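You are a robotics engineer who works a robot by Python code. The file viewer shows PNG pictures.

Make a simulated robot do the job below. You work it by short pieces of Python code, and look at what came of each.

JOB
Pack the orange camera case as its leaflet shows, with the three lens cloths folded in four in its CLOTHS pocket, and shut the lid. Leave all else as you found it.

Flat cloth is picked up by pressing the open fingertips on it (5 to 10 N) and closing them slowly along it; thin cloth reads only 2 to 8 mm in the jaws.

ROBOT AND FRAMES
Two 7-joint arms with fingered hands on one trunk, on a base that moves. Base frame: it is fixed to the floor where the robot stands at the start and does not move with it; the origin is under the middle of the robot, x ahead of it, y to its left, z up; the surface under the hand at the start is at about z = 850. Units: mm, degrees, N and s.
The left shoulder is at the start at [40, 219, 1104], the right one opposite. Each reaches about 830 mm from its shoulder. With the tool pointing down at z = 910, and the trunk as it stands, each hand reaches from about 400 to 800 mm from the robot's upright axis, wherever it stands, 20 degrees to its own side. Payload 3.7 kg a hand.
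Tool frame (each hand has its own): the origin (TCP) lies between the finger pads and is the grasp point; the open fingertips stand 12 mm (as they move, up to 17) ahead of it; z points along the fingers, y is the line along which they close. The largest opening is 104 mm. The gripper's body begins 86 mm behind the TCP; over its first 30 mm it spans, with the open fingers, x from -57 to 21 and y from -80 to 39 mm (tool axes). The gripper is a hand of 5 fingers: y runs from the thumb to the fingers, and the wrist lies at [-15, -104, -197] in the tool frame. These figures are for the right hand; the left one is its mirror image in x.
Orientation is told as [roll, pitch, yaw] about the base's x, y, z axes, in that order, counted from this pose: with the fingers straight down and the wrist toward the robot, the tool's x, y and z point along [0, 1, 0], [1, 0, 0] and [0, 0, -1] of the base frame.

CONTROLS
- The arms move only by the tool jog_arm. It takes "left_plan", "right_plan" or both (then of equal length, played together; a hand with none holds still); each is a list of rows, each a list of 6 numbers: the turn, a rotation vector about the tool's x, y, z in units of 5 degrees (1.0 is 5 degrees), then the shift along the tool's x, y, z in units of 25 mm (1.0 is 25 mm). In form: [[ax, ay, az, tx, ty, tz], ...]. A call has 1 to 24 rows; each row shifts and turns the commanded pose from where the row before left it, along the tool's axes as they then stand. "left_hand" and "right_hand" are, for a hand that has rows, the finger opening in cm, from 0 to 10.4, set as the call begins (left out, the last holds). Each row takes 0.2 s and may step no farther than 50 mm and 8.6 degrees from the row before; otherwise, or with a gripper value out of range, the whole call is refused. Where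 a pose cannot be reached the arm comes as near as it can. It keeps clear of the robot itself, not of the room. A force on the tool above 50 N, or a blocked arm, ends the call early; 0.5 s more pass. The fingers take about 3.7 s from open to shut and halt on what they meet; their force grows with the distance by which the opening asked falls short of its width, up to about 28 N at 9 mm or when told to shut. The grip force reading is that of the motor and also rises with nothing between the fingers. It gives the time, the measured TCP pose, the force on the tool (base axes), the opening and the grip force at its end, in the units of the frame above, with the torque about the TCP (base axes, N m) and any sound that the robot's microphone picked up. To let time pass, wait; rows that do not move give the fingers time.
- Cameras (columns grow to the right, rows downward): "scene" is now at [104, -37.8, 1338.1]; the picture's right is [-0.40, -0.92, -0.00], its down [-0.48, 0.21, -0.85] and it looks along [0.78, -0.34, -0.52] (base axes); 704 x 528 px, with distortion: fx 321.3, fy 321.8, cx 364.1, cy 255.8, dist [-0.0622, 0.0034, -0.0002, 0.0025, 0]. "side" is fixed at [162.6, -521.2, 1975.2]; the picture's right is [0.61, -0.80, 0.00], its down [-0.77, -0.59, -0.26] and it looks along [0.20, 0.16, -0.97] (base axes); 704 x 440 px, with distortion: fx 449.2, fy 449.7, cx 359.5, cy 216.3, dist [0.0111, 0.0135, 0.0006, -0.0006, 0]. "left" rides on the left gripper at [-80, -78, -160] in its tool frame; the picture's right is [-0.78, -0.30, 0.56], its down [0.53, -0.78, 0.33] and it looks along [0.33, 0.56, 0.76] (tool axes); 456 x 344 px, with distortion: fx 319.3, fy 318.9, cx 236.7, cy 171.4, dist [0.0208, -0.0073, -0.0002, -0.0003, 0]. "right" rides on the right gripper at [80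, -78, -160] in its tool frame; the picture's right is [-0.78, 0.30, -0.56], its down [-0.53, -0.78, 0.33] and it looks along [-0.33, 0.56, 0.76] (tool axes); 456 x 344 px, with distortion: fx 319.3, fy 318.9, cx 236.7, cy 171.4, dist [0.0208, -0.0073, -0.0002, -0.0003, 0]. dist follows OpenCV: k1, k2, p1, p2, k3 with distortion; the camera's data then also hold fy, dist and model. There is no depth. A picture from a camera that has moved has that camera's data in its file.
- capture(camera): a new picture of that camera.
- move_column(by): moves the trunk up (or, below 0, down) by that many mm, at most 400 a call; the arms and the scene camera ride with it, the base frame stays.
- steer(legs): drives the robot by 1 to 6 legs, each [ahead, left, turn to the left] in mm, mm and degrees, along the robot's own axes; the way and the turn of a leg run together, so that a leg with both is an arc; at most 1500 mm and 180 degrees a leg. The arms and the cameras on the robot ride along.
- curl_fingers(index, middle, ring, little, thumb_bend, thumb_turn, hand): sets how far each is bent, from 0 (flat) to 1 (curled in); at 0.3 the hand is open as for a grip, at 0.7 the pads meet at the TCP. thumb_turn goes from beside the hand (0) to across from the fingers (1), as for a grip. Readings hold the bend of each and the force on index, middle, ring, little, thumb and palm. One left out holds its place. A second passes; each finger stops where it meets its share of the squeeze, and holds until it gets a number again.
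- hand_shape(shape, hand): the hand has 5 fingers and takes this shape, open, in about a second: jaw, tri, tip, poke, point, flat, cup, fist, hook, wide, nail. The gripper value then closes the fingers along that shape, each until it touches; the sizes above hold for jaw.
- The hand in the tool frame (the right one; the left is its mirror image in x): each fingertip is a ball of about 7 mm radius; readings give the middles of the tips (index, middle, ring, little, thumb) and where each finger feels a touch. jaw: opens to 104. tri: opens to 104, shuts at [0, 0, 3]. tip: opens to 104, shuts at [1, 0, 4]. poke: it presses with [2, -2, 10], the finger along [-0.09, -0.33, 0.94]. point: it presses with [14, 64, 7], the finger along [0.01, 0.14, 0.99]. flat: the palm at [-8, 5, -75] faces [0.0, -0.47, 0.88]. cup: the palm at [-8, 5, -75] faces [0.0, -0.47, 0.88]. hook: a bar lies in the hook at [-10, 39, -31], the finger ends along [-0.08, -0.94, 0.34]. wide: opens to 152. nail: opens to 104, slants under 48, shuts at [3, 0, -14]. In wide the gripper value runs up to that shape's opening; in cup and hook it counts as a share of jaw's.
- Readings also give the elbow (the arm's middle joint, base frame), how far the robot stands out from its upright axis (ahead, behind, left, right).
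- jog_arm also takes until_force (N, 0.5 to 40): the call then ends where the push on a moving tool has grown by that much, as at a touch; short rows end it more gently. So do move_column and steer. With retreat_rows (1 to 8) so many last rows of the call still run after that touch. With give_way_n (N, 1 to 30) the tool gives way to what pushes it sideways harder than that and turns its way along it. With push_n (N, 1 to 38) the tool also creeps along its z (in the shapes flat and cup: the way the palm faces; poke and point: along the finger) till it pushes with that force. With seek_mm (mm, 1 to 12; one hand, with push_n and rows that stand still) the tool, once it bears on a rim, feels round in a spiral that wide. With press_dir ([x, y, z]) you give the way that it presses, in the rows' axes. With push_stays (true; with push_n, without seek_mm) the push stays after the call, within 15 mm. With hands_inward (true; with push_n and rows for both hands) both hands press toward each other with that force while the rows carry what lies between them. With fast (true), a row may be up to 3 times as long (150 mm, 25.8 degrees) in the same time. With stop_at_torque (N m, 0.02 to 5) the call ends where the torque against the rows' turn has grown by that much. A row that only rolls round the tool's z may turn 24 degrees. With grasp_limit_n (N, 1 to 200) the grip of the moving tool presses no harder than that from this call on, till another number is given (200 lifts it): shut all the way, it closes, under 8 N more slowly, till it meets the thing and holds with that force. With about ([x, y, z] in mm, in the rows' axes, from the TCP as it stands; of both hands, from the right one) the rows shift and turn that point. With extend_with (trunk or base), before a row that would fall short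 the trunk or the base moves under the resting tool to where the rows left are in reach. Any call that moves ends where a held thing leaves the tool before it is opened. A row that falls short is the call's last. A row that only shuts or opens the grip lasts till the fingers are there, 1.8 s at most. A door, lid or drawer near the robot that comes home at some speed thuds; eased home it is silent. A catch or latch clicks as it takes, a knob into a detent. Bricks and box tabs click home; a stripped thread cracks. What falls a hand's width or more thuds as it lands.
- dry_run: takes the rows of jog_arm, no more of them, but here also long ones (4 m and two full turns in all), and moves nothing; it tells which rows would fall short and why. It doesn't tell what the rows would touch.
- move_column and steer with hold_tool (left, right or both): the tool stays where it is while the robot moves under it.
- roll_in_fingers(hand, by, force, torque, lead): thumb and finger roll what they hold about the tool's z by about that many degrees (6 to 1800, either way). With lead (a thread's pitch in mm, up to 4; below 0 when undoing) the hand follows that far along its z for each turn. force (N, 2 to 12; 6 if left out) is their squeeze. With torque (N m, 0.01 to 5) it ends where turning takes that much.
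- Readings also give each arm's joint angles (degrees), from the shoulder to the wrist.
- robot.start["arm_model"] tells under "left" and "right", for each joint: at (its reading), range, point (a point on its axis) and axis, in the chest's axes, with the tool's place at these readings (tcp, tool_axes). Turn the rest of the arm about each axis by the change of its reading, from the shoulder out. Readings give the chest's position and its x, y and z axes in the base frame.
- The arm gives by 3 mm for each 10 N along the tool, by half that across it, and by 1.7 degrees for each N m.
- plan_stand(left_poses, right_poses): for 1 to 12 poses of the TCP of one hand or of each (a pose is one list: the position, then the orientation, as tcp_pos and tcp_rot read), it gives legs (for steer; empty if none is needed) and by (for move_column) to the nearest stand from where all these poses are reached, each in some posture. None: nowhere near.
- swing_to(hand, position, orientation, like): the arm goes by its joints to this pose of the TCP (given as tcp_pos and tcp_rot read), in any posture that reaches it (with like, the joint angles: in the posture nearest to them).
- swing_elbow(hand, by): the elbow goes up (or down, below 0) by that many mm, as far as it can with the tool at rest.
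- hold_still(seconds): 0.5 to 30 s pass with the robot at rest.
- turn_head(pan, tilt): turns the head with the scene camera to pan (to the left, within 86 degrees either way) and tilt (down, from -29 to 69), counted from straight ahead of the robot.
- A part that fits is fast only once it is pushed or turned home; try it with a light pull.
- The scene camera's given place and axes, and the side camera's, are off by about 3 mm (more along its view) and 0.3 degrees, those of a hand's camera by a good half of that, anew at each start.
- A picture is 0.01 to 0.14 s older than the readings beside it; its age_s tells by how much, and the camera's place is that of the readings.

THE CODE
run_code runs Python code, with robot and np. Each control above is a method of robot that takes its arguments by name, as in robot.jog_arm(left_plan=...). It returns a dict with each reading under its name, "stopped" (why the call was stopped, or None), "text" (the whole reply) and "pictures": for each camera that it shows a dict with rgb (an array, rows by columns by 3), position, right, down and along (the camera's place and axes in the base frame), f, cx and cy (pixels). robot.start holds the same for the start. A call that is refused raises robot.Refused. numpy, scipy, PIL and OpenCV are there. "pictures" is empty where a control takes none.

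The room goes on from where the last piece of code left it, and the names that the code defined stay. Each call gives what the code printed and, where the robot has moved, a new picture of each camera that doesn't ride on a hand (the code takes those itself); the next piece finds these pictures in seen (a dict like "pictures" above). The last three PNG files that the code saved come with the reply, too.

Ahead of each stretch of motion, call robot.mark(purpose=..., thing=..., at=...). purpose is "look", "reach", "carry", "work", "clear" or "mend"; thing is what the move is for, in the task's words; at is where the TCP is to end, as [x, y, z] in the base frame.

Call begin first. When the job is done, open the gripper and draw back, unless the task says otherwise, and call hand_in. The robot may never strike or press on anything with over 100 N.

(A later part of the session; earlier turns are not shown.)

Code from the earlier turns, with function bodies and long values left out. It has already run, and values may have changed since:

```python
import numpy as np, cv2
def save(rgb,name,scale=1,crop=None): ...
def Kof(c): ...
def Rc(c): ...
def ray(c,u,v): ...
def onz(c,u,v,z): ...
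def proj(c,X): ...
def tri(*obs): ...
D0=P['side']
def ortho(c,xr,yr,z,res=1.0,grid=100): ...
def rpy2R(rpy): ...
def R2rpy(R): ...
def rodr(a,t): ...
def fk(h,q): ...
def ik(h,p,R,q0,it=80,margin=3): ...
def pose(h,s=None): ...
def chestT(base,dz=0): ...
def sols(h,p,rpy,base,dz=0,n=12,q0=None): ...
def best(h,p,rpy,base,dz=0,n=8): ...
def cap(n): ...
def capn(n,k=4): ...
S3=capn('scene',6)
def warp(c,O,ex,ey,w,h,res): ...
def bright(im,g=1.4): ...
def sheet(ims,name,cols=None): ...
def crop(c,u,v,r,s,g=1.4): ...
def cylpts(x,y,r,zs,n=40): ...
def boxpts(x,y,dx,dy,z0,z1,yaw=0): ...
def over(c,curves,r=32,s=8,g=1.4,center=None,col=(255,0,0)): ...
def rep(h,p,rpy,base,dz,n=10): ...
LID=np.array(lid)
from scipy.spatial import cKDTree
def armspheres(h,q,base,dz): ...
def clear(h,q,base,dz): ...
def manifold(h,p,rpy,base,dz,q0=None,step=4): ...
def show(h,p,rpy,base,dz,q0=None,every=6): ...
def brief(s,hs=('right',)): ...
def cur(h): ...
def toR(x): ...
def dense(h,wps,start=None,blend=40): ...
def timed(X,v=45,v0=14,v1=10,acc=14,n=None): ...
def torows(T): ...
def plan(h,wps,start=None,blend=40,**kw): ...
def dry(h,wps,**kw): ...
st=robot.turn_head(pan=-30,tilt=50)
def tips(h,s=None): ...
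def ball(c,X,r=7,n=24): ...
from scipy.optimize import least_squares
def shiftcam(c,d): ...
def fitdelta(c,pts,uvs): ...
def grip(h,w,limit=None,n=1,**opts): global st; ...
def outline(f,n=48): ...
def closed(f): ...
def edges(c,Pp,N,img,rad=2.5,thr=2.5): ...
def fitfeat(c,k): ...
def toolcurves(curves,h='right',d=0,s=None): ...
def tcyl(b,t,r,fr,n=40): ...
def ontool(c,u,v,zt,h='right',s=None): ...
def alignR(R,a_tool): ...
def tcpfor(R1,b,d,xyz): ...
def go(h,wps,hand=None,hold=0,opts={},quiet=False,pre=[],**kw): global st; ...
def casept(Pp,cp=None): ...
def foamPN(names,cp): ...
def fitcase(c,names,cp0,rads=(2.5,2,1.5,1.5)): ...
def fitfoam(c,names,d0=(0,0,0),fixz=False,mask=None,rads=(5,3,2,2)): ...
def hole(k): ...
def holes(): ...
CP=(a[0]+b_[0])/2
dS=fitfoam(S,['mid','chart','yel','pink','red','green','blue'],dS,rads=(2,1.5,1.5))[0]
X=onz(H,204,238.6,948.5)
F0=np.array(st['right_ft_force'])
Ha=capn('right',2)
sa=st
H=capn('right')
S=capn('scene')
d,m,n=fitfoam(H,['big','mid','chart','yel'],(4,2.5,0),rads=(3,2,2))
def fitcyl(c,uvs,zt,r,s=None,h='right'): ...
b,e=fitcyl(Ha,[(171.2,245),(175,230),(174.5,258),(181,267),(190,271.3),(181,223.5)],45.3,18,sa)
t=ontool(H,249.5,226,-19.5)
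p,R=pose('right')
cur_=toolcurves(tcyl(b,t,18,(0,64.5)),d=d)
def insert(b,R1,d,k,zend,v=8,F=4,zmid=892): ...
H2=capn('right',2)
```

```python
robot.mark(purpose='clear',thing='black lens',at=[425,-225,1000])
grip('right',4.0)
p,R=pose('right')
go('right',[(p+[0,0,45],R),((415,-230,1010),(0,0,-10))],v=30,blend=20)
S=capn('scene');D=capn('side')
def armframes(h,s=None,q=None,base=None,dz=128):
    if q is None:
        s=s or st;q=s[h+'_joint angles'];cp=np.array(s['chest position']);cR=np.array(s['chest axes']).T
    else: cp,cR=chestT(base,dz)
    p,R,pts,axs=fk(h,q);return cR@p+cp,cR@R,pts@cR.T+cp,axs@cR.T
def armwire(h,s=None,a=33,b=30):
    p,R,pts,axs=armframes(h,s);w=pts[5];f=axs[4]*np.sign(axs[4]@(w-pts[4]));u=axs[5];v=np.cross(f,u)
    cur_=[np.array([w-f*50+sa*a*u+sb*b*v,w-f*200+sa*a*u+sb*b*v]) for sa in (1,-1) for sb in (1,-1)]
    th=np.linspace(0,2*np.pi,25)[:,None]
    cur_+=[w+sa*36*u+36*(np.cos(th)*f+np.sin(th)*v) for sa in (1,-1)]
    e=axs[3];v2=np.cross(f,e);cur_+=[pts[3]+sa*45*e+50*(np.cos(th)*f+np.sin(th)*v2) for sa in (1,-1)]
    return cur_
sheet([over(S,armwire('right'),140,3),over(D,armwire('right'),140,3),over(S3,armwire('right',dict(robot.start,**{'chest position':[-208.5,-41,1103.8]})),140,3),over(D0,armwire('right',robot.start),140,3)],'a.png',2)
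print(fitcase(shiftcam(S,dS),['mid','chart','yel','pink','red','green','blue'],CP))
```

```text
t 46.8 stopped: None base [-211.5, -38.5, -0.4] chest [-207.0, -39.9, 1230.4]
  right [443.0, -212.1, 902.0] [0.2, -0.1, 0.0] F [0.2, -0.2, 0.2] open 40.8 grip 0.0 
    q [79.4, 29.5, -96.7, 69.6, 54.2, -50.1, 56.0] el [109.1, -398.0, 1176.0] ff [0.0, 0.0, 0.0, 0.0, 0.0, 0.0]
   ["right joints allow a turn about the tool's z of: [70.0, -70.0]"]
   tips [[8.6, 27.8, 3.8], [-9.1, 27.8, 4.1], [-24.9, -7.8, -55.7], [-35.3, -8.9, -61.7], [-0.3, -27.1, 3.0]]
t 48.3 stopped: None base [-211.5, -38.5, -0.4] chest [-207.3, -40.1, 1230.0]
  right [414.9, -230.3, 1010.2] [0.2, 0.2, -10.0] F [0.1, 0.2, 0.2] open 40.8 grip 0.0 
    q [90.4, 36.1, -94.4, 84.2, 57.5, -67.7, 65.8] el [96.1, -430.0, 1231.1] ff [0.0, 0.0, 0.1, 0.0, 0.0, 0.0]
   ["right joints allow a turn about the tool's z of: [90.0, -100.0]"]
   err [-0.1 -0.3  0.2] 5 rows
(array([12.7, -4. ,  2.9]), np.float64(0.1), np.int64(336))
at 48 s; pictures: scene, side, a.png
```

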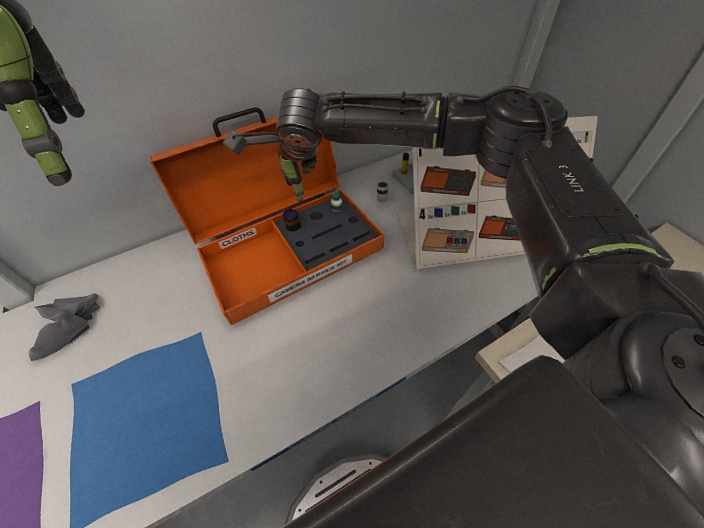

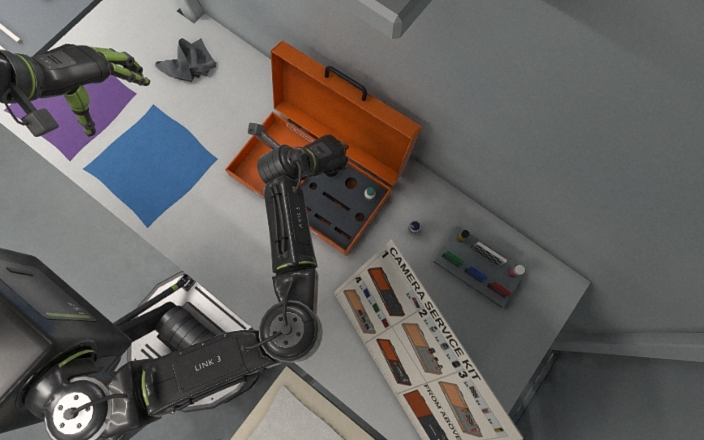

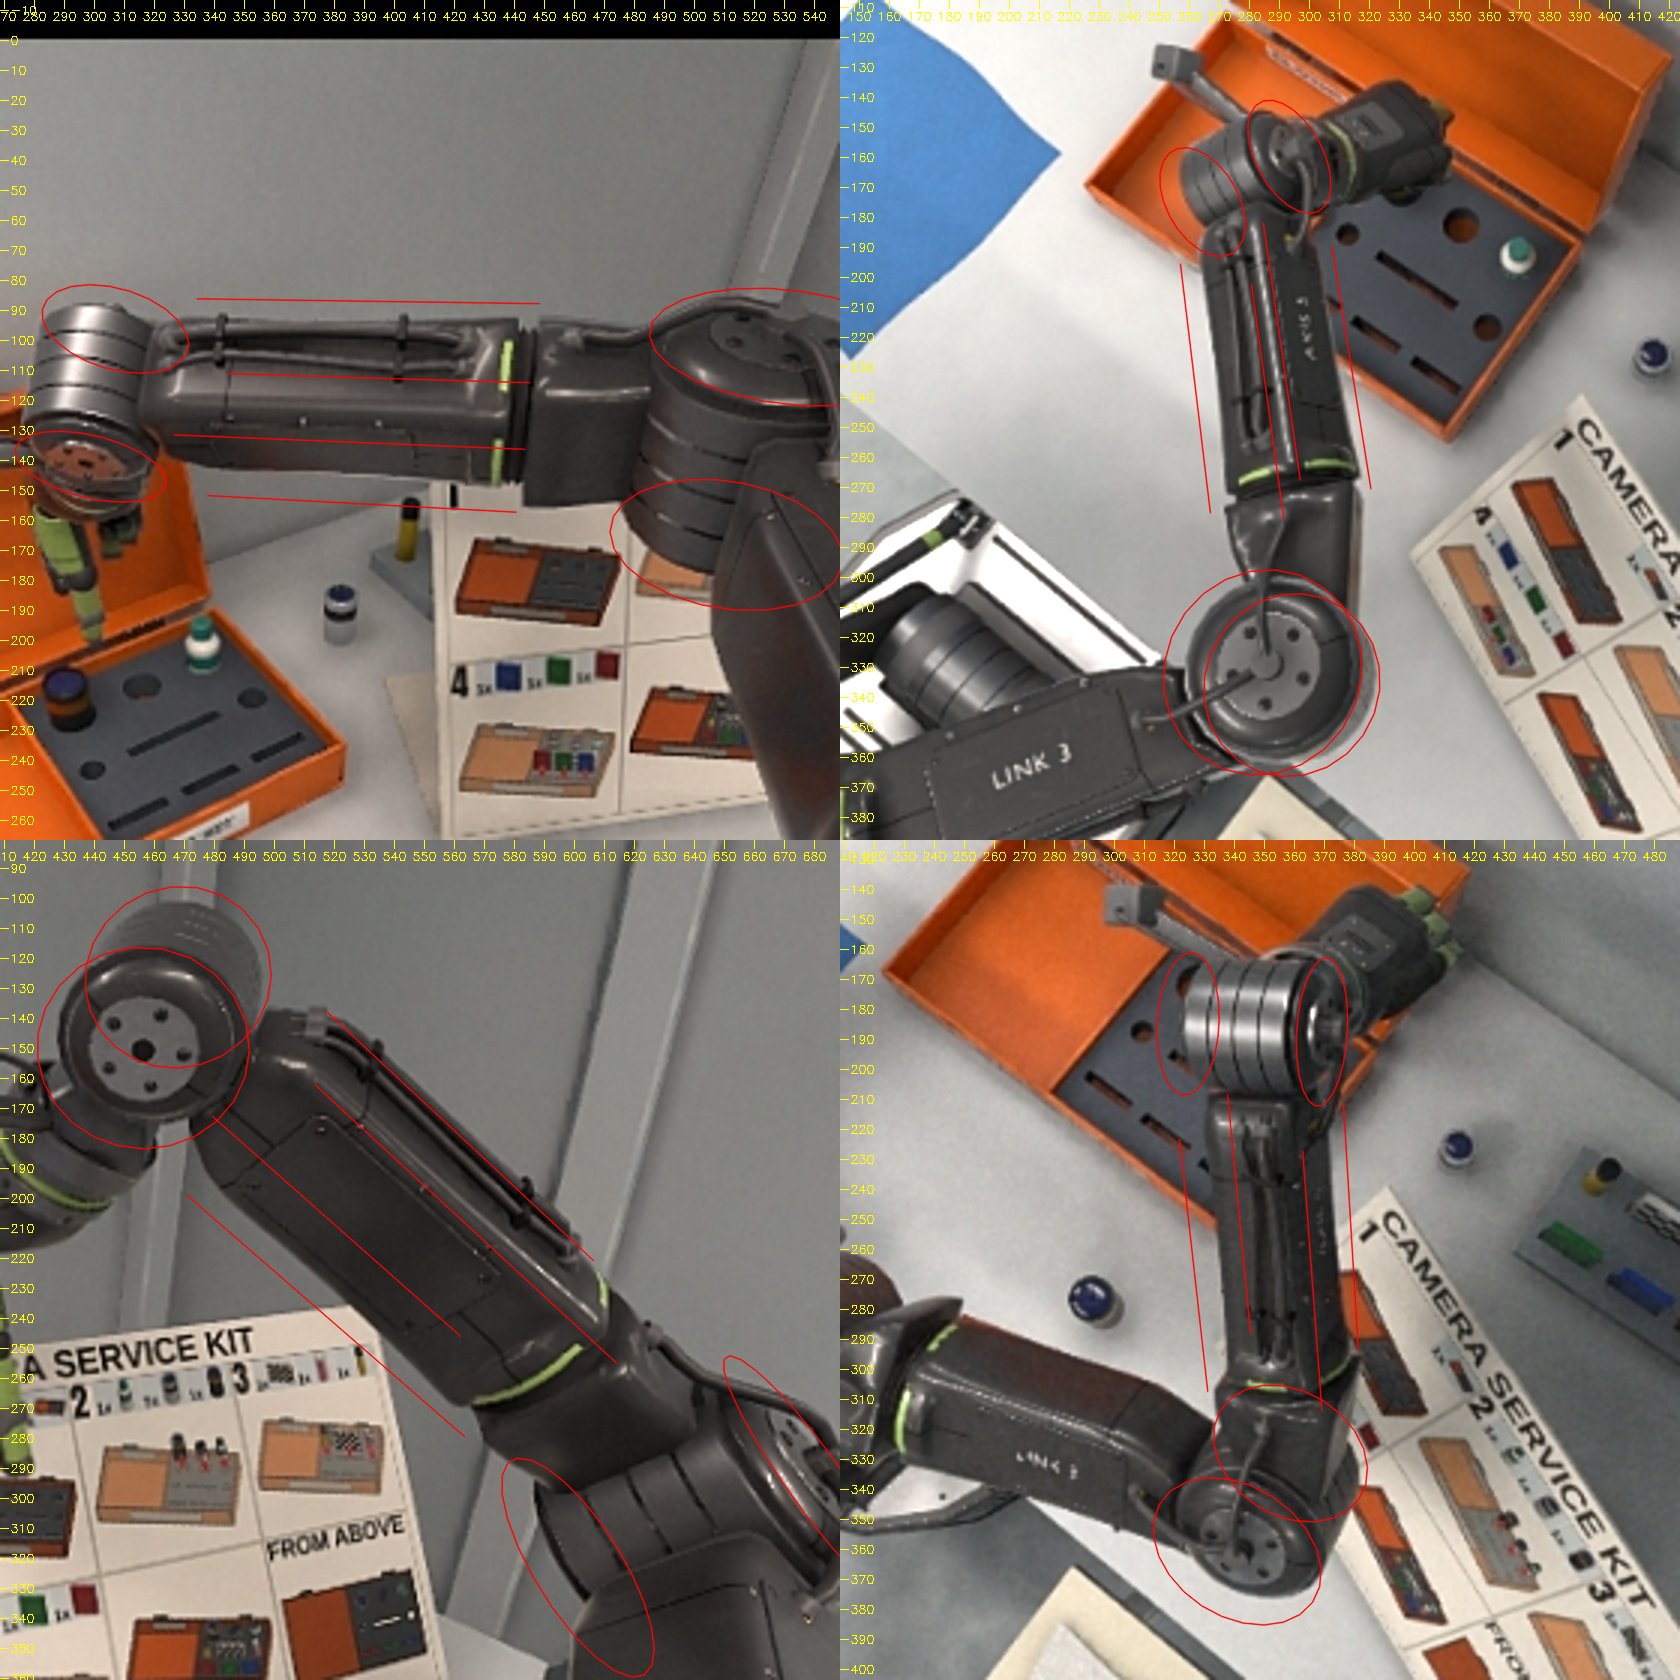

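```python
def armspheres(h,q,base,dz):
    p,R,pts,axs=armframes(h,q=q,base=base,dz=dz);sx=1 if h=='right' else -1
    w=pts[5];f=axs[4]*np.sign(axs[4]@(w-pts[4]));C=[];rr=[]
    for t in np.linspace(.3,.9,5): C.append(pts[1]+t*(pts[3]-pts[1]));rr.append(50)
    C.append(pts[3]);rr.append(58)
    for t in np.arange(40,200,12): C.append(w-f*t);rr.append(34)
    for t in (210,240): C.append(w-f*t);rr.append(43)
    C.append(w);rr.append(43)
    for v,r_ in [((-15,-70,-152),36),((-15,-40,-115),40),((-15,-5,-90),40),((80,-78,-160),24),((35,-75,-158),12),((0,-45,-50),20),((-20,25,-50),25)]:
        C.append(p+R@(np.array(v)*[sx,1,1]));rr.append(r_)
    return np.array(C),np.array(rr)
TLID=cKDTree(casept(LID))
def sim(h,q0,wps,base,dz=127,start=None):
    cp,cR=chestT(base,dz);p,R,_,_=armframes(h,q=q0,base=base,dz=dz)
    T=plan(h,wps,start=(p,R),v=15,v0=15,v1=15);q=np.array(q0,float);mc=np.array([999,999.]);me=0
    for p,R in T:
        q,e=ik(h,cR.T@(p-cp),cR.T@R,q,it=15,margin=1);mc=np.minimum(mc,clear(h,q,base,dz));me=max(me,e)
    return q,mc,me,armframes(h,q=q,base=base,dz=dz)[2][3]
b0=(-211,-41,0.2)
q,mc,me,el=sim('right',[113.7,72.7,-70.3,106,88,-98,33],[((150,-365,1080),(0,0,28)),((86,-351,990),(0,0,45)),((86,-351,955),(0,0,45))],b0);print(q,el)
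q,mc,me,el=sim('right',[75.2,98.3,-109.8,130.0,79.8,-26.6,-17.7],[((83,-352,985),(0,0,42)),((300,-325,1010),(0,0,5)),((438,-331,990),(0,0,-10)),((438,-331,950),(0,0,-10))],b0);print(q,el,'obs [84.3, 42.4, -95.9, 73.6, 59.0, -53.8, 53.4]')
q,mc,me,el=sim('right',[78.1,41.7,-95.5,70.8,54.5,-47.2,56.9],[((437,-332,970),(0,0,-10)),((300,-320,1000),(0,0,8)),((170,-316.5,985),(0,0,25)),((170,-316.5,955),(0,0,25))],b0);print(q,el,'obs [80.2, 85.2, -98.7, 131.8, 56.6, -43.4, 33.3]')
def fixJ3(h,p,rpy,base,j3=-95,dz=127):
    M=manifold(h,p,rpy,base,dz,step=3)
    if not M: return None
    q=min(M,key=lambda q:abs(q[2]-j3));return q,armframes(h,q=q,base=base,dz=dz)[2][3],np.array(clear(h,q,base,dz))
tg={'silver':((449,-472,894),(0,10,-55)),'mid':((447,-275,898),(0,10,-10)),'yel':((499,-581,915),(0,10,0)),'chart':((503,-656,908),(0,10,2.5)),'pink':((505,-730,912),(0,10,-20)),
 'green':((439,-594,910),(0,12,2.5)),'blue':((441,-657,910),(0,12,2.5)),'red':((444,-721,910),(0,12,2.5)),'sR':((322,-216,910),(0,12,2.7)),'sB':((328,-339,910),(0,12,2.7))}
for base in [(-20,-120,0),(-50,-130,5),(0,-130,-10)]:
    print(base)
    for k,(p,rpy) in tg.items():
        o=fixJ3('right',p,rpy,base);print('  ',k,None if o is None else [np.round(x).astype(int) for x in o])
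```

```text
[  83.   103.5 -103.4  134.6   88.4  -38.8  -18.8] [-223.9 -571.7 1234.1]
[ 82.   42.8 -92.8  73.1  57.9 -54.4  52.5] [  74.5 -458.5 1196.9] obs [84.3, 42.4, -95.9, 73.6, 59.0, -53.8, 53.4]
[  82.1   85.1 -100.2  131.4   57.6  -44.    33.3] [-122.8 -572.7 1222.3] obs [80.2, 85.2, -98.7, 131.8, 56.6, -43.4, 33.3]
(-20, -120, 0)
   silver [array([ 76,  62, -96, 104,  52, -80, 106]), array([ 183, -607, 1190]), array([-20,  36])]
   mid [array([ 75,  43, -95, 110,  47, -76,  85]), array([ 257, -540, 1166]), array([ 5, 10])]
   yel [array([ 80,  69, -95,  79,  83, -48,  14]), array([ 149, -627, 1206]), array([ 17, 144])]
   chart [array([ 79,  67, -96,  61, 100, -47, -12]), array([ 158, -622, 1202]), array([ 18, 210])]
   pink [array([ 78,  64, -95,  47,  96, -48,   3]), array([ 172, -615, 1198]), array([ 21, 258])]
   green [array([ 77,  79, -94,  89,  83, -48,  11]), array([ 100, -645, 1212]), array([  4, 190])]
   blue [array([ 78,  78, -96,  76,  95, -47,  -6]), array([ 102, -644, 1213]), array([ 10, 238])]
   red [array([ 76,  75, -94,  59, 107, -50, -24]), array([ 120, -638, 1206]), array([ 14, 292])]
   sR [array([ 71,  40, -95, 132,  42, -88,  92]), array([ 261, -526, 1147]), array([  6, 124])]
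   sB [array([ 71,  67, -95, 135,  44, -71,  74]), array([ 156, -621, 1185]), array([ 51, 124])]
(-50, -130, 5)
   silver [array([ 76,  64, -96, 102,  53, -79, 106]), array([ 184, -606, 1193]), array([-20,  36])]
   mid [array([ 75,  46, -94, 108,  48, -75,  85]), array([ 253, -537, 1170]), array([ 9, 10])]
   yel [array([ 79,  72, -95,  77,  84, -48,  14]), array([ 150, -627, 1208]), array([ 18, 144])]
   chart [array([ 77,  70, -94,  59, 100, -47, -12]), array([ 158, -623, 1201]), array([ 18, 211])]
   pink [array([ 77,  67, -96,  45,  98, -48,   3]), array([ 172, -614, 1199]), array([ 22, 257])]
   green [array([ 76,  81, -94,  87,  84, -48,  12]), array([ 102, -647, 1215]), array([  5, 190])]
   blue [array([ 76,  81, -94,  75,  95, -47,  -5]), array([ 102, -647, 1214]), array([ 10, 238])]
   red [array([ 76,  78, -95,  57, 108, -49, -24]), array([ 120, -640, 1209]), array([ 15, 291])]
   sR [array([ 72,  43, -94, 130,  44, -86,  92]), array([ 257, -526, 1154]), array([ 13, 124])]
   sB [array([ 72,  69, -95, 133,  45, -71,  75]), array([ 158, -621, 1189]), array([ 51, 124])]
(0, -130, -10)
   silver [array([ 77,  48, -96, 100,  51, -82, 104]), array([ 180, -609, 1179]), array([-23,  36])]
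   mid [array([ 75,  30, -95, 106,  47, -77,  83]), array([ 248, -537, 1157]), array([ 6, 10])]
   yel [array([ 81,  56, -95,  76,  81, -50,  14]), array([ 148, -631, 1198]), array([ 14, 144])]
   chart [array([ 80,  54, -95,  59,  97, -49, -10]), array([ 155, -627, 1194]), array([ 13, 211])]
   pink [array([ 79,  51, -94,  45,  93, -50,   4]), array([ 168, -619, 1191]), array([ 16, 258])]
   green [array([ 78,  65, -94,  87,  81, -51,  12]), array([  98, -652, 1201]), array([  1, 190])]
   blue [array([ 79,  65, -95,  75,  91, -50,  -4]), array([  99, -652, 1203]), array([  6, 238])]
   red [array([ 79,  62, -95,  57, 103, -51, -22]), array([ 115, -646, 1199]), array([ 10, 291])]
   sR [array([ 71,  28, -96, 128,  43, -89,  89]), array([ 249, -527, 1137]), array([ 11, 124])]
   sB [array([ 73,  53, -95, 132,  45, -74,  73]), array([ 153, -623, 1169]), array([ 51, 124])]
at 48 s; pictures: none, as the robot has not moved
```

```python
tg={'silver':((449,-472,894),(0,12,-60)),'mid':((447,-275,898),(0,5,0)),'yel':((499,-581,915),(0,5,0)),'chart':((503,-656,908),(0,8,2.5)),'pink':((505,-730,912),(0,5,-20)),
 'green':((439,-594,910),(0,12,2.5)),'blue':((441,-657,910),(0,12,2.5)),'red':((444,-721,910),(0,12,2.5)),'sR':((322,-216,910),(0,12,2.7)),'sB':((328,-339,910),(0,12,2.7))}
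print(list(tg))
for j3 in (-132,):
  for base in [(-20,-120,0),(-50,-130,5),(0,-130,-10),(20,-120,-20),(-40,-100,10),(-20,-80,0),(10,-90,-8)]:
    row=[]
    for k,(p,rpy) in tg.items():
        o=fixJ3('right',p,rpy,base,j3);row.append('--' if o is None else '%d/%d(J4 %d)'%(o[2][0],min(o[2][1],99),o[0][3]))
    print(j3,base,row)
for base in [(-20,-120,0),(-100,-60,0),(-60,0,0)]:
  for rpy in [(0,0,-70),(0,12,-60),(0,12,-45),(0,20,-45),(0,10,-75),(0,0,-90),(-12,12,-45)]:
    o=fixJ3('right',(449,-472,894),rpy,base,-132);print(base,rpy,None if o is None else [np.round(x).astype(int) for x in o])
```

```text
['silver', 'mid', 'yel', 'chart', 'pink', 'green', 'blue', 'red', 'sR', 'sB']
-132 (-20, -120, 0) ['1/31(J4 102)', '58/9(J4 113)', '28/99(J4 83)', '38/99(J4 63)', '38/99(J4 54)', '15/99(J4 88)', '22/99(J4 76)', '30/99(J4 58)', '105/99(J4 132)', '51/99(J4 135)']
-132 (-50, -130, 5) ['1/31(J4 99)', '59/9(J4 111)', '27/99(J4 81)', '38/99(J4 61)', '36/99(J4 52)', '14/99(J4 87)', '21/99(J4 74)', '29/99(J4 57)', '107/99(J4 129)', '51/99(J4 133)']
-132 (0, -130, -10) ['4/31(J4 98)', '70/9(J4 109)', '32/99(J4 80)', '40/99(J4 60)', '39/99(J4 52)', '20/99(J4 86)', '26/99(J4 74)', '33/99(J4 57)', '125/99(J4 127)', '50/99(J4 131)']
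-132 (20, -120, -20) ['3/31(J4 93)', '76/9(J4 105)', '31/99(J4 73)', '36/99(J4 50)', '32/99(J4 40)', '21/99(J4 80)', '27/99(J4 66)', '31/99(J4 46)', '145/99(J4 125)', '51/99(J4 127)']
-132 (-40, -100, 10) ['-3/31(J4 104)', '50/9(J4 118)', '19/99(J4 82)', '33/99(J4 60)', '33/99(J4 50)', '6/99(J4 87)', '13/99(J4 73)', '25/99(J4 53)', '85/99(J4 137)', '51/99(J4 137)']
-132 (-20, -80, 0) ['-2/31(J4 99)', '62/9(J4 114)', '24/99(J4 76)', '34/99(J4 51)', '31/99(J4 39)', '13/99(J4 81)', '20/99(J4 66)', '28/99(J4 43)', '96/99(J4 134)', '51/99(J4 134)']
-132 (10, -90, -8) ['0/31(J4 100)', '65/9(J4 114)', '27/99(J4 78)', '37/99(J4 55)', '34/99(J4 45)', '16/99(J4 83)', '24/99(J4 69)', '30/99(J4 48)', '107/99(J4 134)', '50/99(J4 134)']
(-20, -120, 0) (0, 0, -70) [array([ 101,   47, -133,  104,   59,  -79,  137]), array([ 244, -561, 1261]), array([ 4, 19])]
(-20, -120, 0) (0, 12, -60) [array([ 104,   54, -133,  102,   65,  -67,  117]), array([ 215, -586, 1265]), array([ 2, 31])]
(-20, -120, 0) (0, 12, -45) [array([ 104,   58, -132,  104,   61,  -61,  104]), array([ 201, -597, 1262]), array([-5, 46])]
(-20, -120, 0) (0, 20, -45) [array([ 104,   57, -132,   98,   74,  -58,   92]), array([ 203, -596, 1264]), array([16, 40])]
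(-20, -120, 0) (0, 10, -75) [array([ 103,   50, -132,  100,   69,  -73,  131]), array([ 232, -572, 1266]), array([ 9, 26])]
(-20, -120, 0) (0, 0, -90) [array([ 100,   42, -132,   96,   72,  -84,  149]), array([ 266, -537, 1262]), array([23,  9])]
(-20, -120, 0) (-12, 12, -45) [array([ 102,   50, -132,   99,   67,  -70,   97]), array([ 235, -569, 1266]), array([14, 19])]
(-100, -60, 0) (0, 0, -70) [array([  98,   44, -132,   81,   64,  -69,  120]), array([ 179, -486, 1253]), array([19, 19])]
(-100, -60, 0) (0, 12, -60) [array([  99,   48, -131,   77,   77,  -59,   97]), array([ 163, -503, 1255]), array([-2, 31])]
(-100, -60, 0) (0, 12, -45) [array([ 101,   50, -133,   78,   76,  -52,   83]), array([ 153, -512, 1258]), array([-11,  46])]
(-100, -60, 0) (0, 20, -45) [array([  99,   48, -132,   70,   92,  -53,   69]), array([ 162, -504, 1254]), array([ 4, 40])]
(-100, -60, 0) (0, 10, -75) [array([  98,   45, -131,   74,   78,  -66,  112]), array([ 176, -489, 1254]), array([ 8, 26])]
(-100, -60, 0) (0, 0, -90) [array([  97,   37, -133,   71,   77,  -77,  129]), array([ 203, -456, 1249]), array([32,  9])]
(-100, -60, 0) (-12, 12, -45) [array([  99,   43, -132,   72,   78,  -61,   77]), array([ 182, -483, 1256]), array([13, 19])]
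(-60, 0, 0) (0, 0, -70) [array([  99,   56, -132,   87,   58,  -68,  116]), array([ 170, -472, 1250]), array([22, 19])]
(-60, 0, 0) (0, 12, -60) [array([ 102,   59, -133,   81,   73,  -57,   93]), array([ 157, -481, 1255]), array([-1, 31])]
(-60, 0, 0) (0, 12, -45) [array([ 101,   62, -132,   82,   73,  -51,   77]), array([ 144, -489, 1252]), array([-11,  46])]
(-60, 0, 0) (0, 20, -45) [array([ 100,   59, -131,   73,   89,  -52,   63]), array([ 157, -481, 1251]), array([ 2, 40])]
(-60, 0, 0) (0, 10, -75) [array([ 100,   56, -131,   80,   73,  -64,  108]), array([ 170, -472, 1252]), array([10, 26])]
(-60, 0, 0) (0, 0, -90) [array([  99,   49, -133,   78,   70,  -75,  128]), array([ 201, -446, 1252]), array([35,  9])]
(-60, 0, 0) (-12, 12, -45) [array([ 100,   54, -132,   78,   73,  -60,   74]), array([ 176, -467, 1253]), array([14, 19])]
at 48 s; pictures: none, as the robot has not moved
```

```python
b0=(-208.7,-40,0.2)
for rpy in [(0,-4,-58),(0,0,-62),(0,-8,-55),(0,-5,-66)]:
    wps=[((440,-380,1005),(0,rpy[1]/2,rpy[2]*.8)),((449,-472,985),rpy),((449,-472,892),rpy)]
    q,mc,me,el=sim('right',st['right_joint angles'],wps,b0);print(rpy,q,mc,round(me,1),el)
dry('right',[((440,-380,1005),(0,-2,-48)),((449,-472,985),(0,-4,-60)),((449,-472,892),(0,-4,-60))])
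```

```text
(0, -4, -58) [ 77.6  35.  -98.1  47.3  49.3 -64.   87.9] [31.9 42.7] 0.3 [  97.2 -422.1 1171.1]
(0, 0, -62) [ 77.6  32.  -96.3  40.   54.6 -65.3  84.3] [29.3 31.2] 0.3 [ 105.4 -407.8 1170.2]
(0, -8, -55) [ 77.3  37.  -99.5  52.7  43.7 -63.1  91.6] [31.9 52.7] 0.3 [  91.  -431.7 1170.8]
(0, -5, -66) [ 77.3  30.7 -98.1  41.4  49.2 -68.3  92.9] [40.2 27.5] 0.3 [ 108.2 -401.6 1167.4]
11 rows: every row is in reach
right fingertips at the last pose, as now bent (base frame): [[472.0, -492.0, 890.0], [456.0, -501.0, 890.0], [423.0, -475.0, 948.0], [412.0, -479.0, 954.0], [436.0, -448.0, 887.0]]
at 48 s; pictures: scene, side
```

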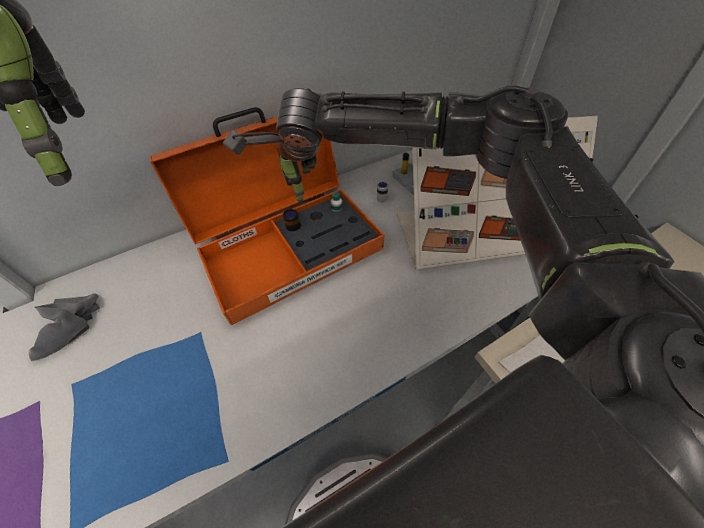

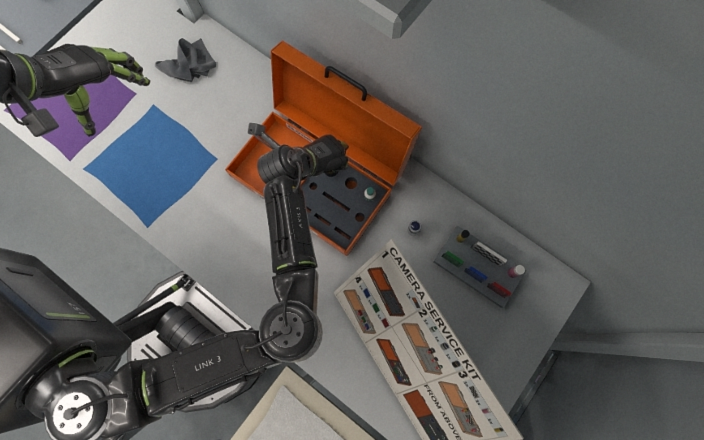

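```python
robot.mark(purpose='reach',thing='silver lens',at=[449,-472,890])
rp=(0,-2,-61)
go('right',[((440,-380,1005),(0,-1,-48)),((449,-472,980),rp),((449,-472,940),rp)],hand=5.4,v=40)
H=capn('right')
sheet([over(H,cylpts(449,-472.5,15,(850,900)),70,7)],'a.png');save(H['rgb'],'b.png',2)
def clr(h='right'):
    c=st['chest position'];ax=st['chest axes'];return np.round(clear(h,st[h+'_joint angles'],(c[0]-1.5,c[1],np.degrees(np.arctan2(ax[0][1],ax[0][0]))),c[2]-1103.8))
print(clr())
```

```text
t 51.4 stopped: None base [-211.5, -38.5, -0.4] chest [-206.9, -40.5, 1231.8]
  right [449.8, -471.7, 940.1] [0.0, -2.1, -60.8] F [0.1, -0.2, 0.1] open 52.8 grip 0.0 
    q [82.0, 35.5, -94.7, 49.0, 51.3, -71.2, 85.0] el [95.0, -427.9, 1193.0] ff [0.1, 0.0, 0.0, 0.0, 0.1, 0.0]
   ["right joints allow a turn about the tool's z of: [20.0, -90.0]"]
   err [0.8 0.3 0.1] 11 rows
[40. 47.]
at 51 s; pictures: scene, side, a.png, b.png
```

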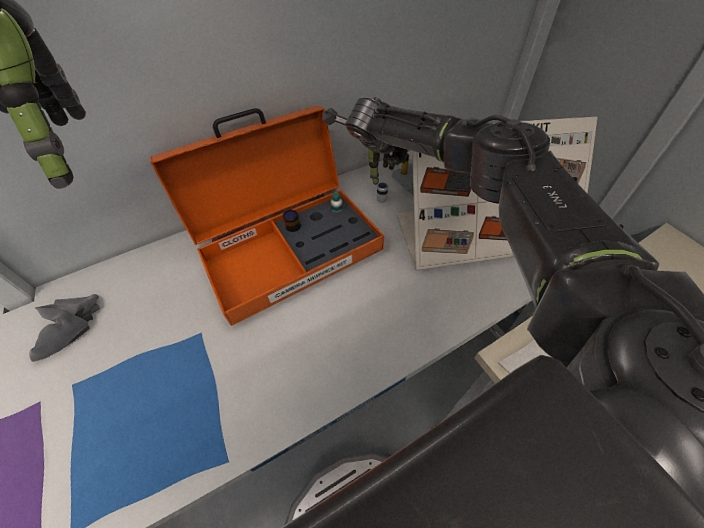

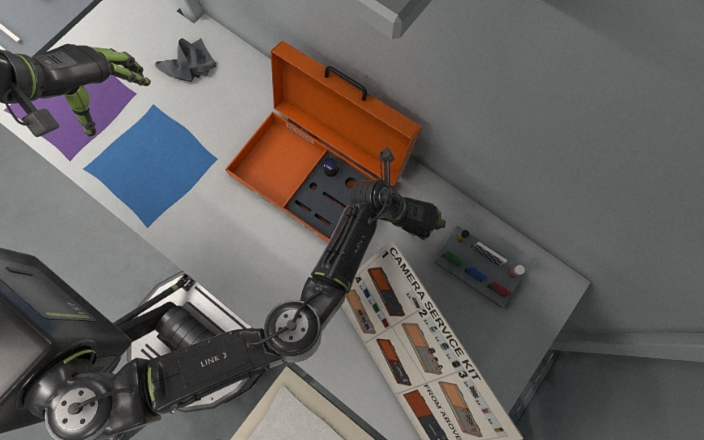

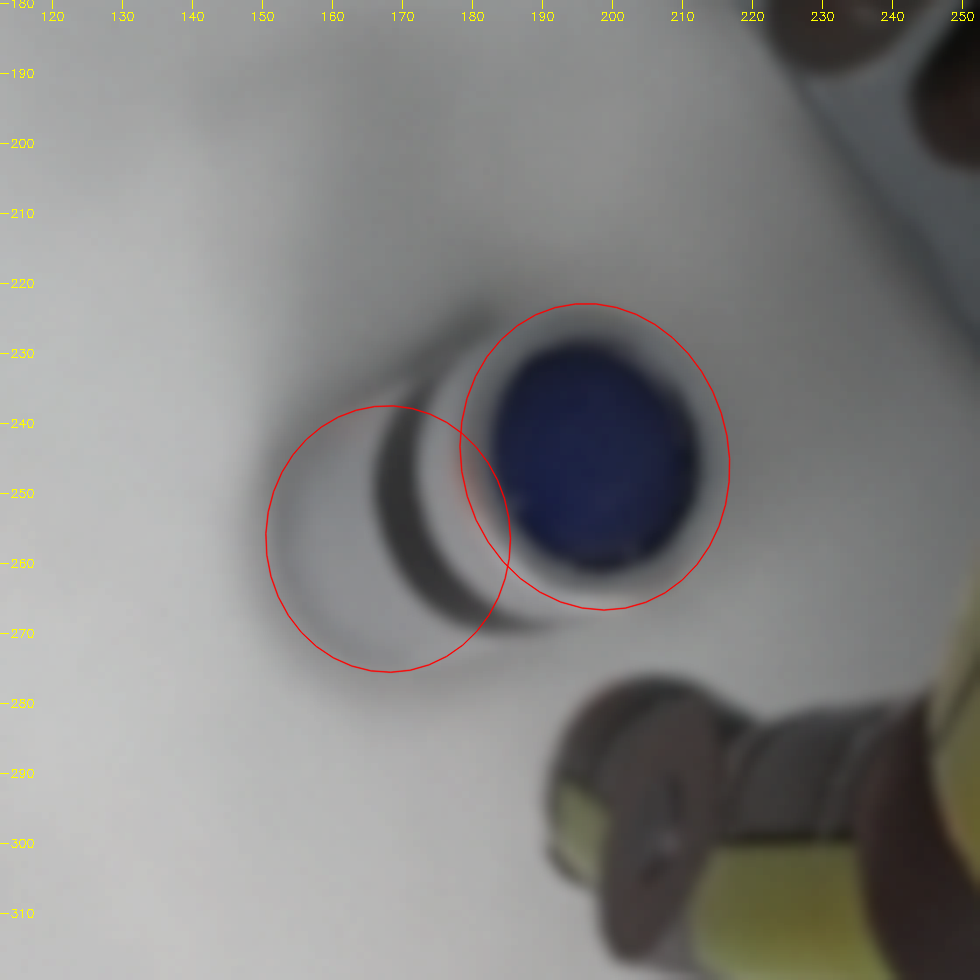

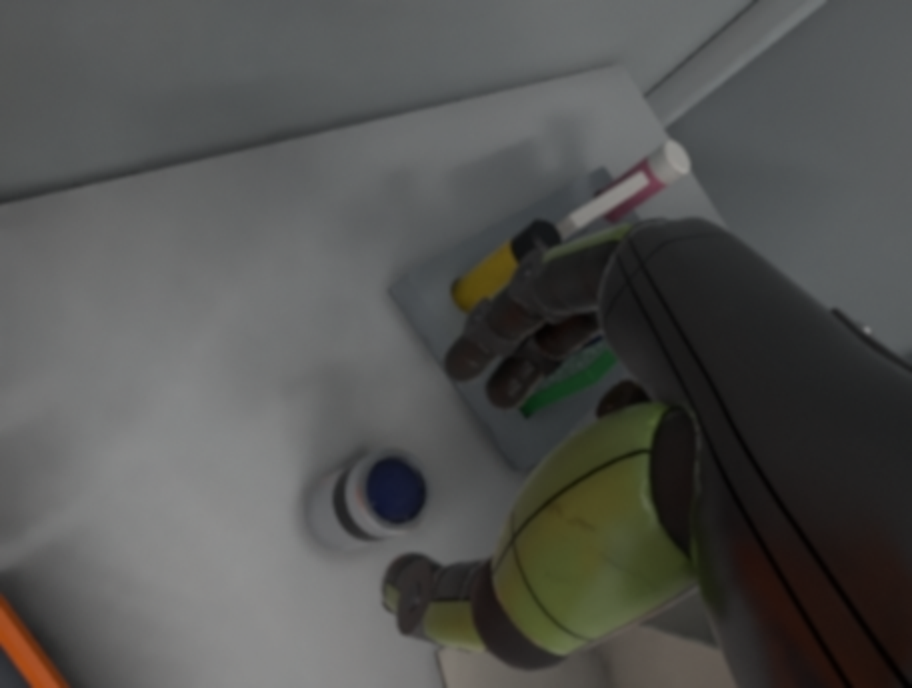

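```python
Hs=H
R=rpy2R(rp)
go('right',[(np.array([448.8,-472.5,890])+R@[0,2,0],R)],v=22,v1=8)
grip('right',0,15)
Ha=capn('right',2);sa=st
robot.mark(purpose='carry',thing='silver lens',at=[446,-275,897])
print(hole('mid'))
go('right',[((448,-470,985),rp),((435,-370,1000),(0,-1,-35)),((446,-275,990),(0,0,0)),((446,-275,945),(0,0,0))],v=38,acc=10)
print(st['right_fingertips'])
H=capn('right');S=capn('scene')
sheet([crop(Ha,210,235,60,7,1.8),crop(H,210,235,60,7,1.8)],'a.png')
```

```text
t 52.4 stopped: None base [-211.5, -38.5, -0.4] chest [-206.7, -40.4, 1231.8]
  right [449.9, -474.1, 890.7] [-0.1, -2.1, -60.8] F [0.5, -0.4, 0.2] open 52.8 grip 0.1 
    q [76.6, 32.5, -94.1, 42.5, 49.7, -65.7, 85.6] el [98.0, -413.0, 1166.9] ff [0.0, 0.1, 0.0, 0.0, 0.1, 0.1]
   ["right joints allow a turn about the tool's z of: [10.0, -60.0]"]
   err [0.1 0.1 0.6] 3 rows
t 54.5 stopped: None base [-211.5, -38.5, -0.4] chest [-207.0, -40.3, 1231.8]
  right [449.7, -474.0, 890.6] [-0.1, -2.1, -60.8] F [0.3, 0.0, 0.8] open 22.0 grip 14.9 
    q [76.6, 32.5, -94.1, 42.5, 49.6, -65.7, 85.7] el [98.0, -413.0, 1166.9] ff [6.5, 8.0, 0.0, 0.0, 13.7, 0.0]
   ["right joints allow a turn about the tool's z of: [10.0, -60.0]"]
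   tips [[7.8, 15.7, 4.0], [-8.3, 16.7, 4.3], [-24.5, -7.1, -61.2], [-36.5, -6.0, -65.2], [0.2, -19.9, 2.8]]
[ 449.  -272.9  884. ]
t 57.9 stopped: None base [-211.5, -38.5, -0.4] chest [-206.6, -40.2, 1228.7]
  right [447.0, -275.1, 944.9] [-0.1, 0.1, -0.3] F [0.2, 0.0, -0.3] open 21.2 grip 15.4 
    q [83.4, 37.2, -94.9, 71.6, 61.4, -51.3, 46.3] el [91.1, -435.1, 1197.2] ff [6.6, 7.9, 0.1, 0.0, 14.5, 0.0]
   ["right joints allow a turn about the tool's z of: [80.0, -60.0]"]
   err [ 1.  -0.1 -0.1] 15 rows
[[8.8, 16.1, 4.1], [-9.2, 16.5, 3.9], [-25.5, -4.3, -64.7], [-37.5, -5.9, -70.5], [0.2, -19.9, 2.8]]
at 58 s; pictures: scene, side, a.png
```

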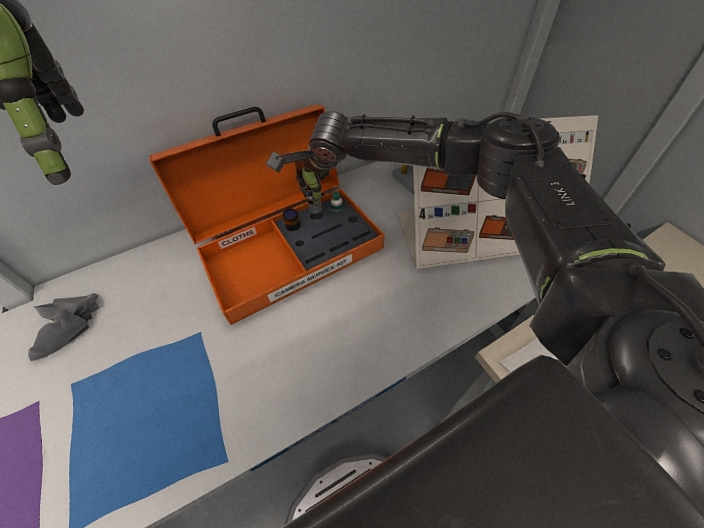

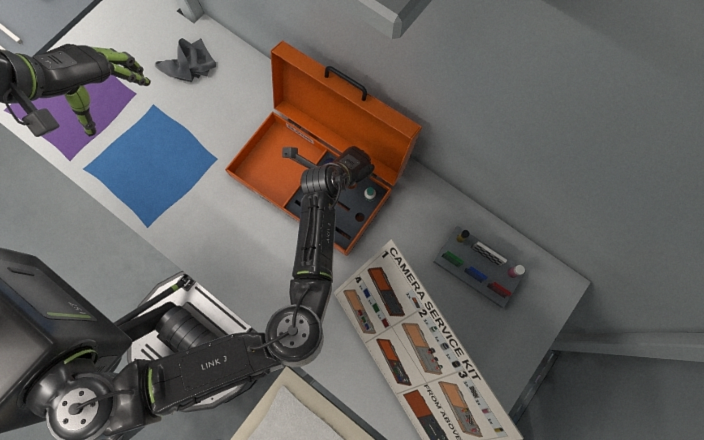

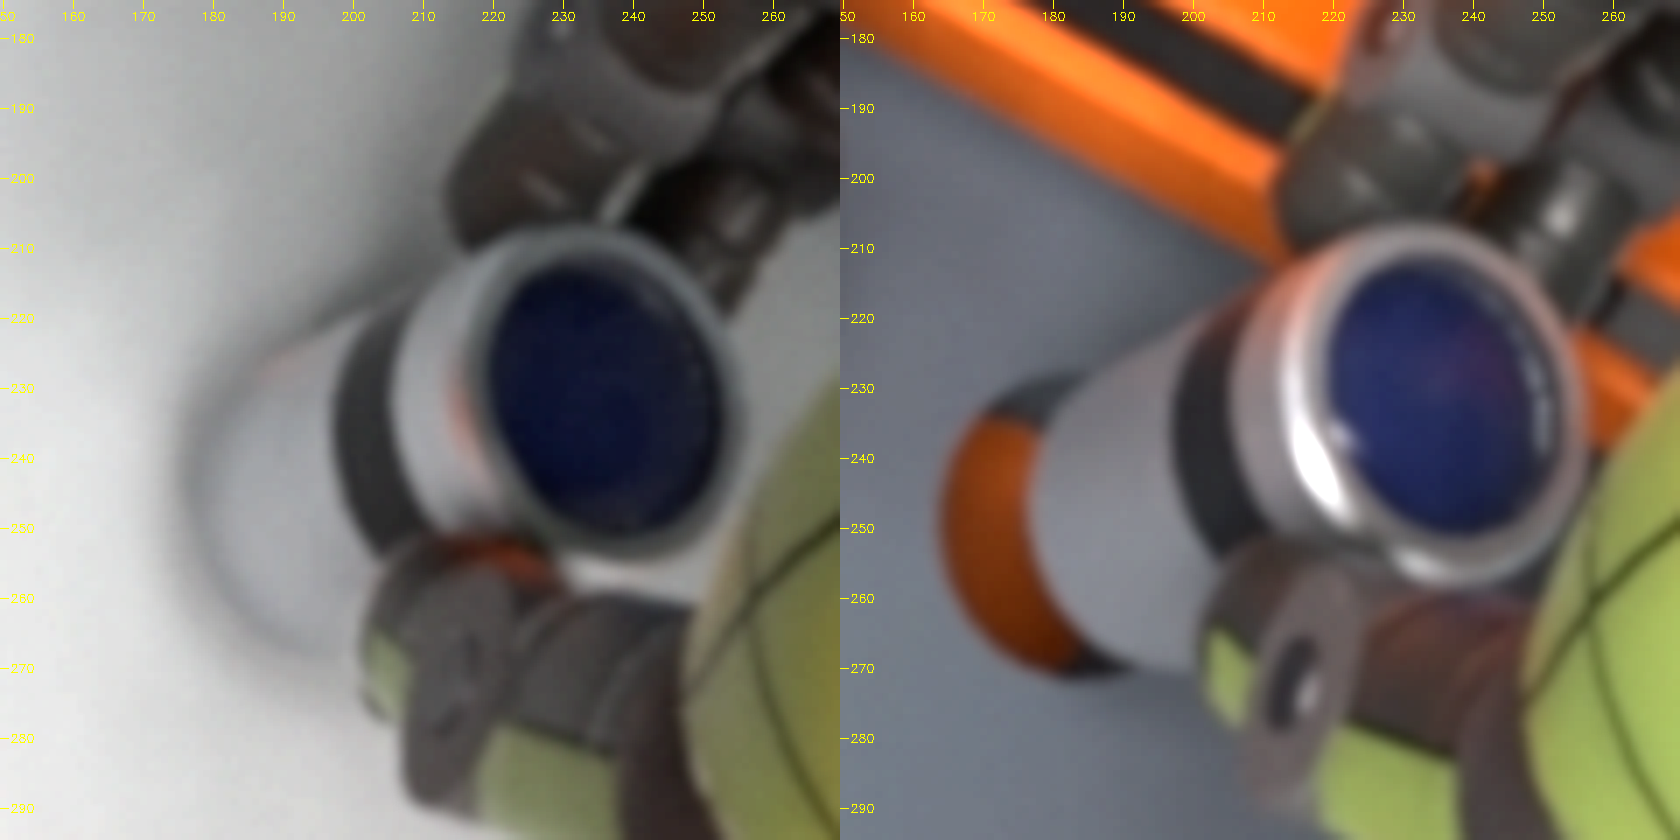

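```python
d,m,n=fitfoam(H,['mid','chart','yel'],(4.4,2.6,0),rads=(3,2,2));print(d,m,n)
b,e=fitcyl(H,[(176.3,247),(178,237),(181,231),(178,257),(182.5,265),(190,269.5),(196,270.3)],41,15);print(b,e)
t=ontool(H,235.6,232,-9);print(t)
p,R=pose('right');print('foot',p+R@b+d,hole('mid'))
cur_=toolcurves(tcyl(b,t,15,(0,50)),d=d)
dS=fitfoam(S,['chart','yel','pink','red','green','blue'],dS,rads=(2,1.5,1.5))[0];print(dS)
sheet([over(shiftcam(H,d),holes()+cur_,70,6,center=hole('mid')+[0,0,40]),over(shiftcam(S,dS),holes()+cur_,20,21,center=hole('mid')+[0,0,30])],'b.png')
```

```text
[4.6 2.6 0.3] 0.3 100
[-0.7 -4.8 41. ] [-0.4 -0.1  0.6 -0.2  0.3  0.2  0. ]
[ 0.1 -3.7 -9. ]
foot [ 446.7 -273.3  904.2] [ 449.  -272.9  884. ]
[-0.9 -0.8 -0.8]
at 58 s; pictures: b.png
```

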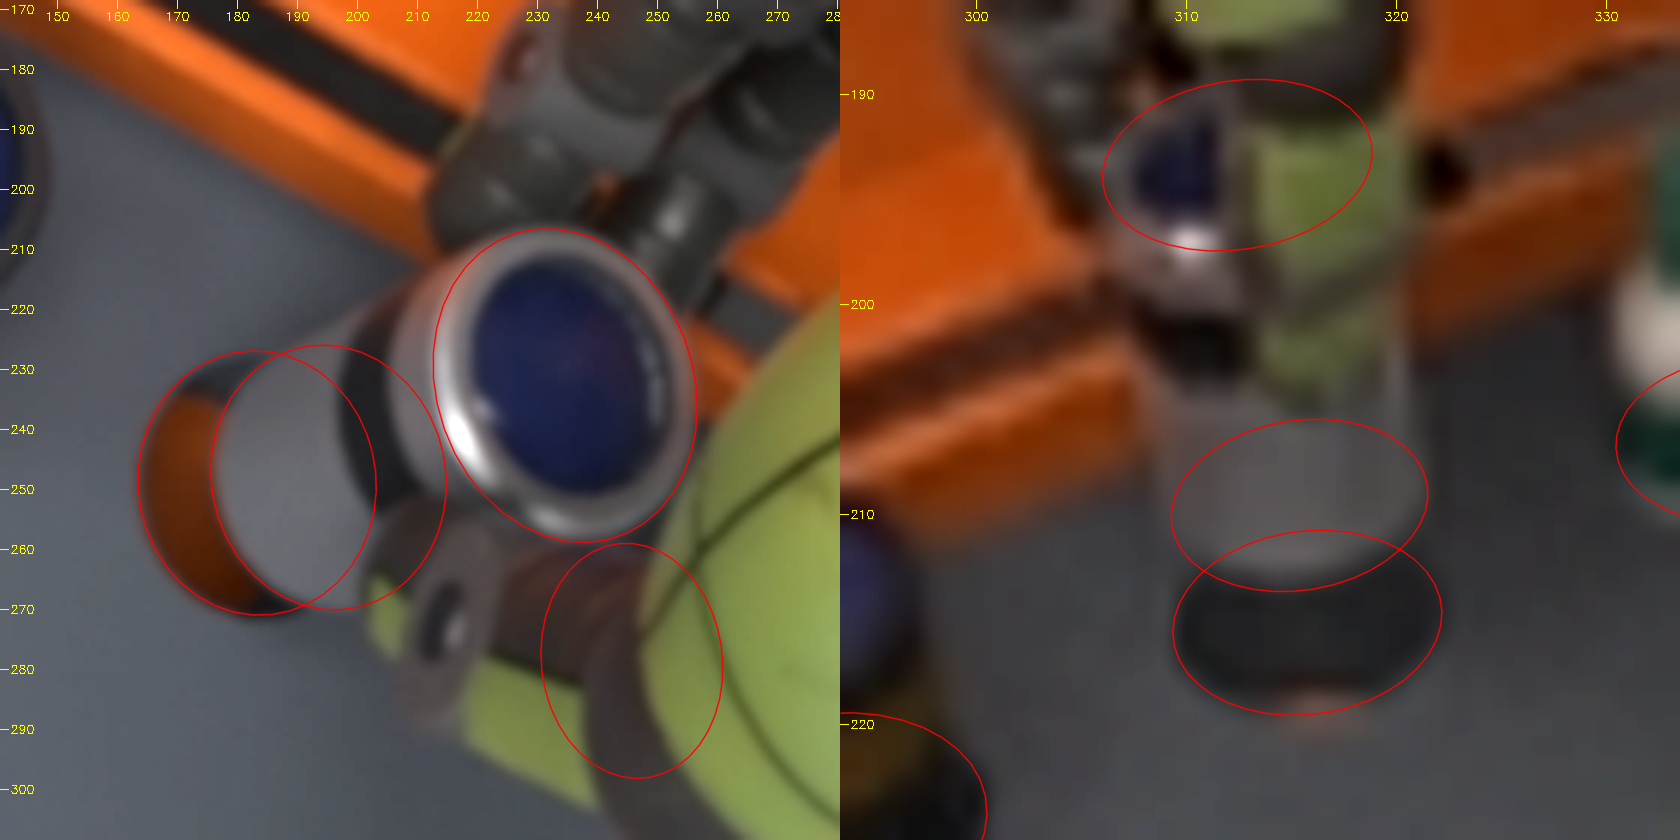

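```python
R1=alignR(R,t-b)
insert(b+[0,.3,0],R1,d,'mid',857.5)
def release(w,back=(-2,0,0),up=45,to=None):
    grip('right',w)
    p,R=pose('right')
    wps=[(p+np.array(back)+[0,0,6],R),(p+np.array(back)+[0,0,up],R)]+(to or [])
    return go('right',wps,v=32,v0=8,blend=8 if not to else 15)
if not st['stopped']:
    robot.mark(purpose='clear',thing='silver lens',at=[330,-260,1050])
    release(3.1,to=[((300,-280,1060),(0,4,5))])
    S=capn('scene');print(fitcase(shiftcam(S,dS),['chart','yel','pink','red','green','blue'],CP))
    save(crop(S,318,225,45,10),'a.png')
```

```text
t 60.1 stopped: None base [-211.5, -38.5, -0.4] chest [-206.8, -40.0, 1230.0]
  right [447.5, -275.5, 898.8] [1.0, -0.9, -0.3] F [0.0, 0.0, -0.3] open 20.8 grip 14.8 
    q [78.6, 36.2, -96.2, 68.7, 57.8, -44.7, 48.9] el [89.9, -431.0, 1175.1] ff [6.4, 7.1, 0.0, 0.1, 13.7, 0.0]
   ["right joints allow a turn about the tool's z of: [80.0, -60.0]"]
   err [-0.6 -0.1  0.5] 6 rows
t 61.4 stopped: None base [-211.5, -38.5, -0.4] chest [-206.9, -40.0, 1230.0]
  right [447.6, -275.1, 899.6] [1.0, -1.0, -0.3] F [0.0, 0.1, 0.3] open 31.2 grip 0.0 
    q [78.6, 36.2, -96.2, 68.8, 57.9, -44.8, 48.9] el [89.9, -431.0, 1176.1] ff [0.0, 0.1, 0.0, 0.1, 0.1, 0.1]
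   ["right joints allow a turn about the tool's z of: [80.0, -60.0]"]
   tips [[9.4, 22.7, 4.9], [-8.8, 22.6, 4.0], [-25.0, -7.0, -59.0], [-35.7, -8.1, -64.1], [0.4, -23.7, 2.6]]
t 63.7 stopped: None base [-211.5, -38.5, -0.4] chest [-207.8, -40.4, 1232.5]
  right [299.3, -280.6, 1058.5] [0.0, 3.9, 4.9] F [0.2, -0.1, 0.3] open 30.8 grip 0.1 
    q [96.0, 58.4, -91.7, 110.2, 69.0, -70.0, 50.8] el [10.1, -519.0, 1252.1] ff [0.1, 0.1, 0.1, 0.1, 0.0, 0.1]
   ["right joints allow a turn about the tool's z of: [160.0, -180.0]"]
   err [-0.7 -0.6 -1.5] 9 rows
(array([12.5, -3.9,  3. ]), np.float64(0.1), np.int64(288))
at 64 s; pictures: scene, side, a.png
```

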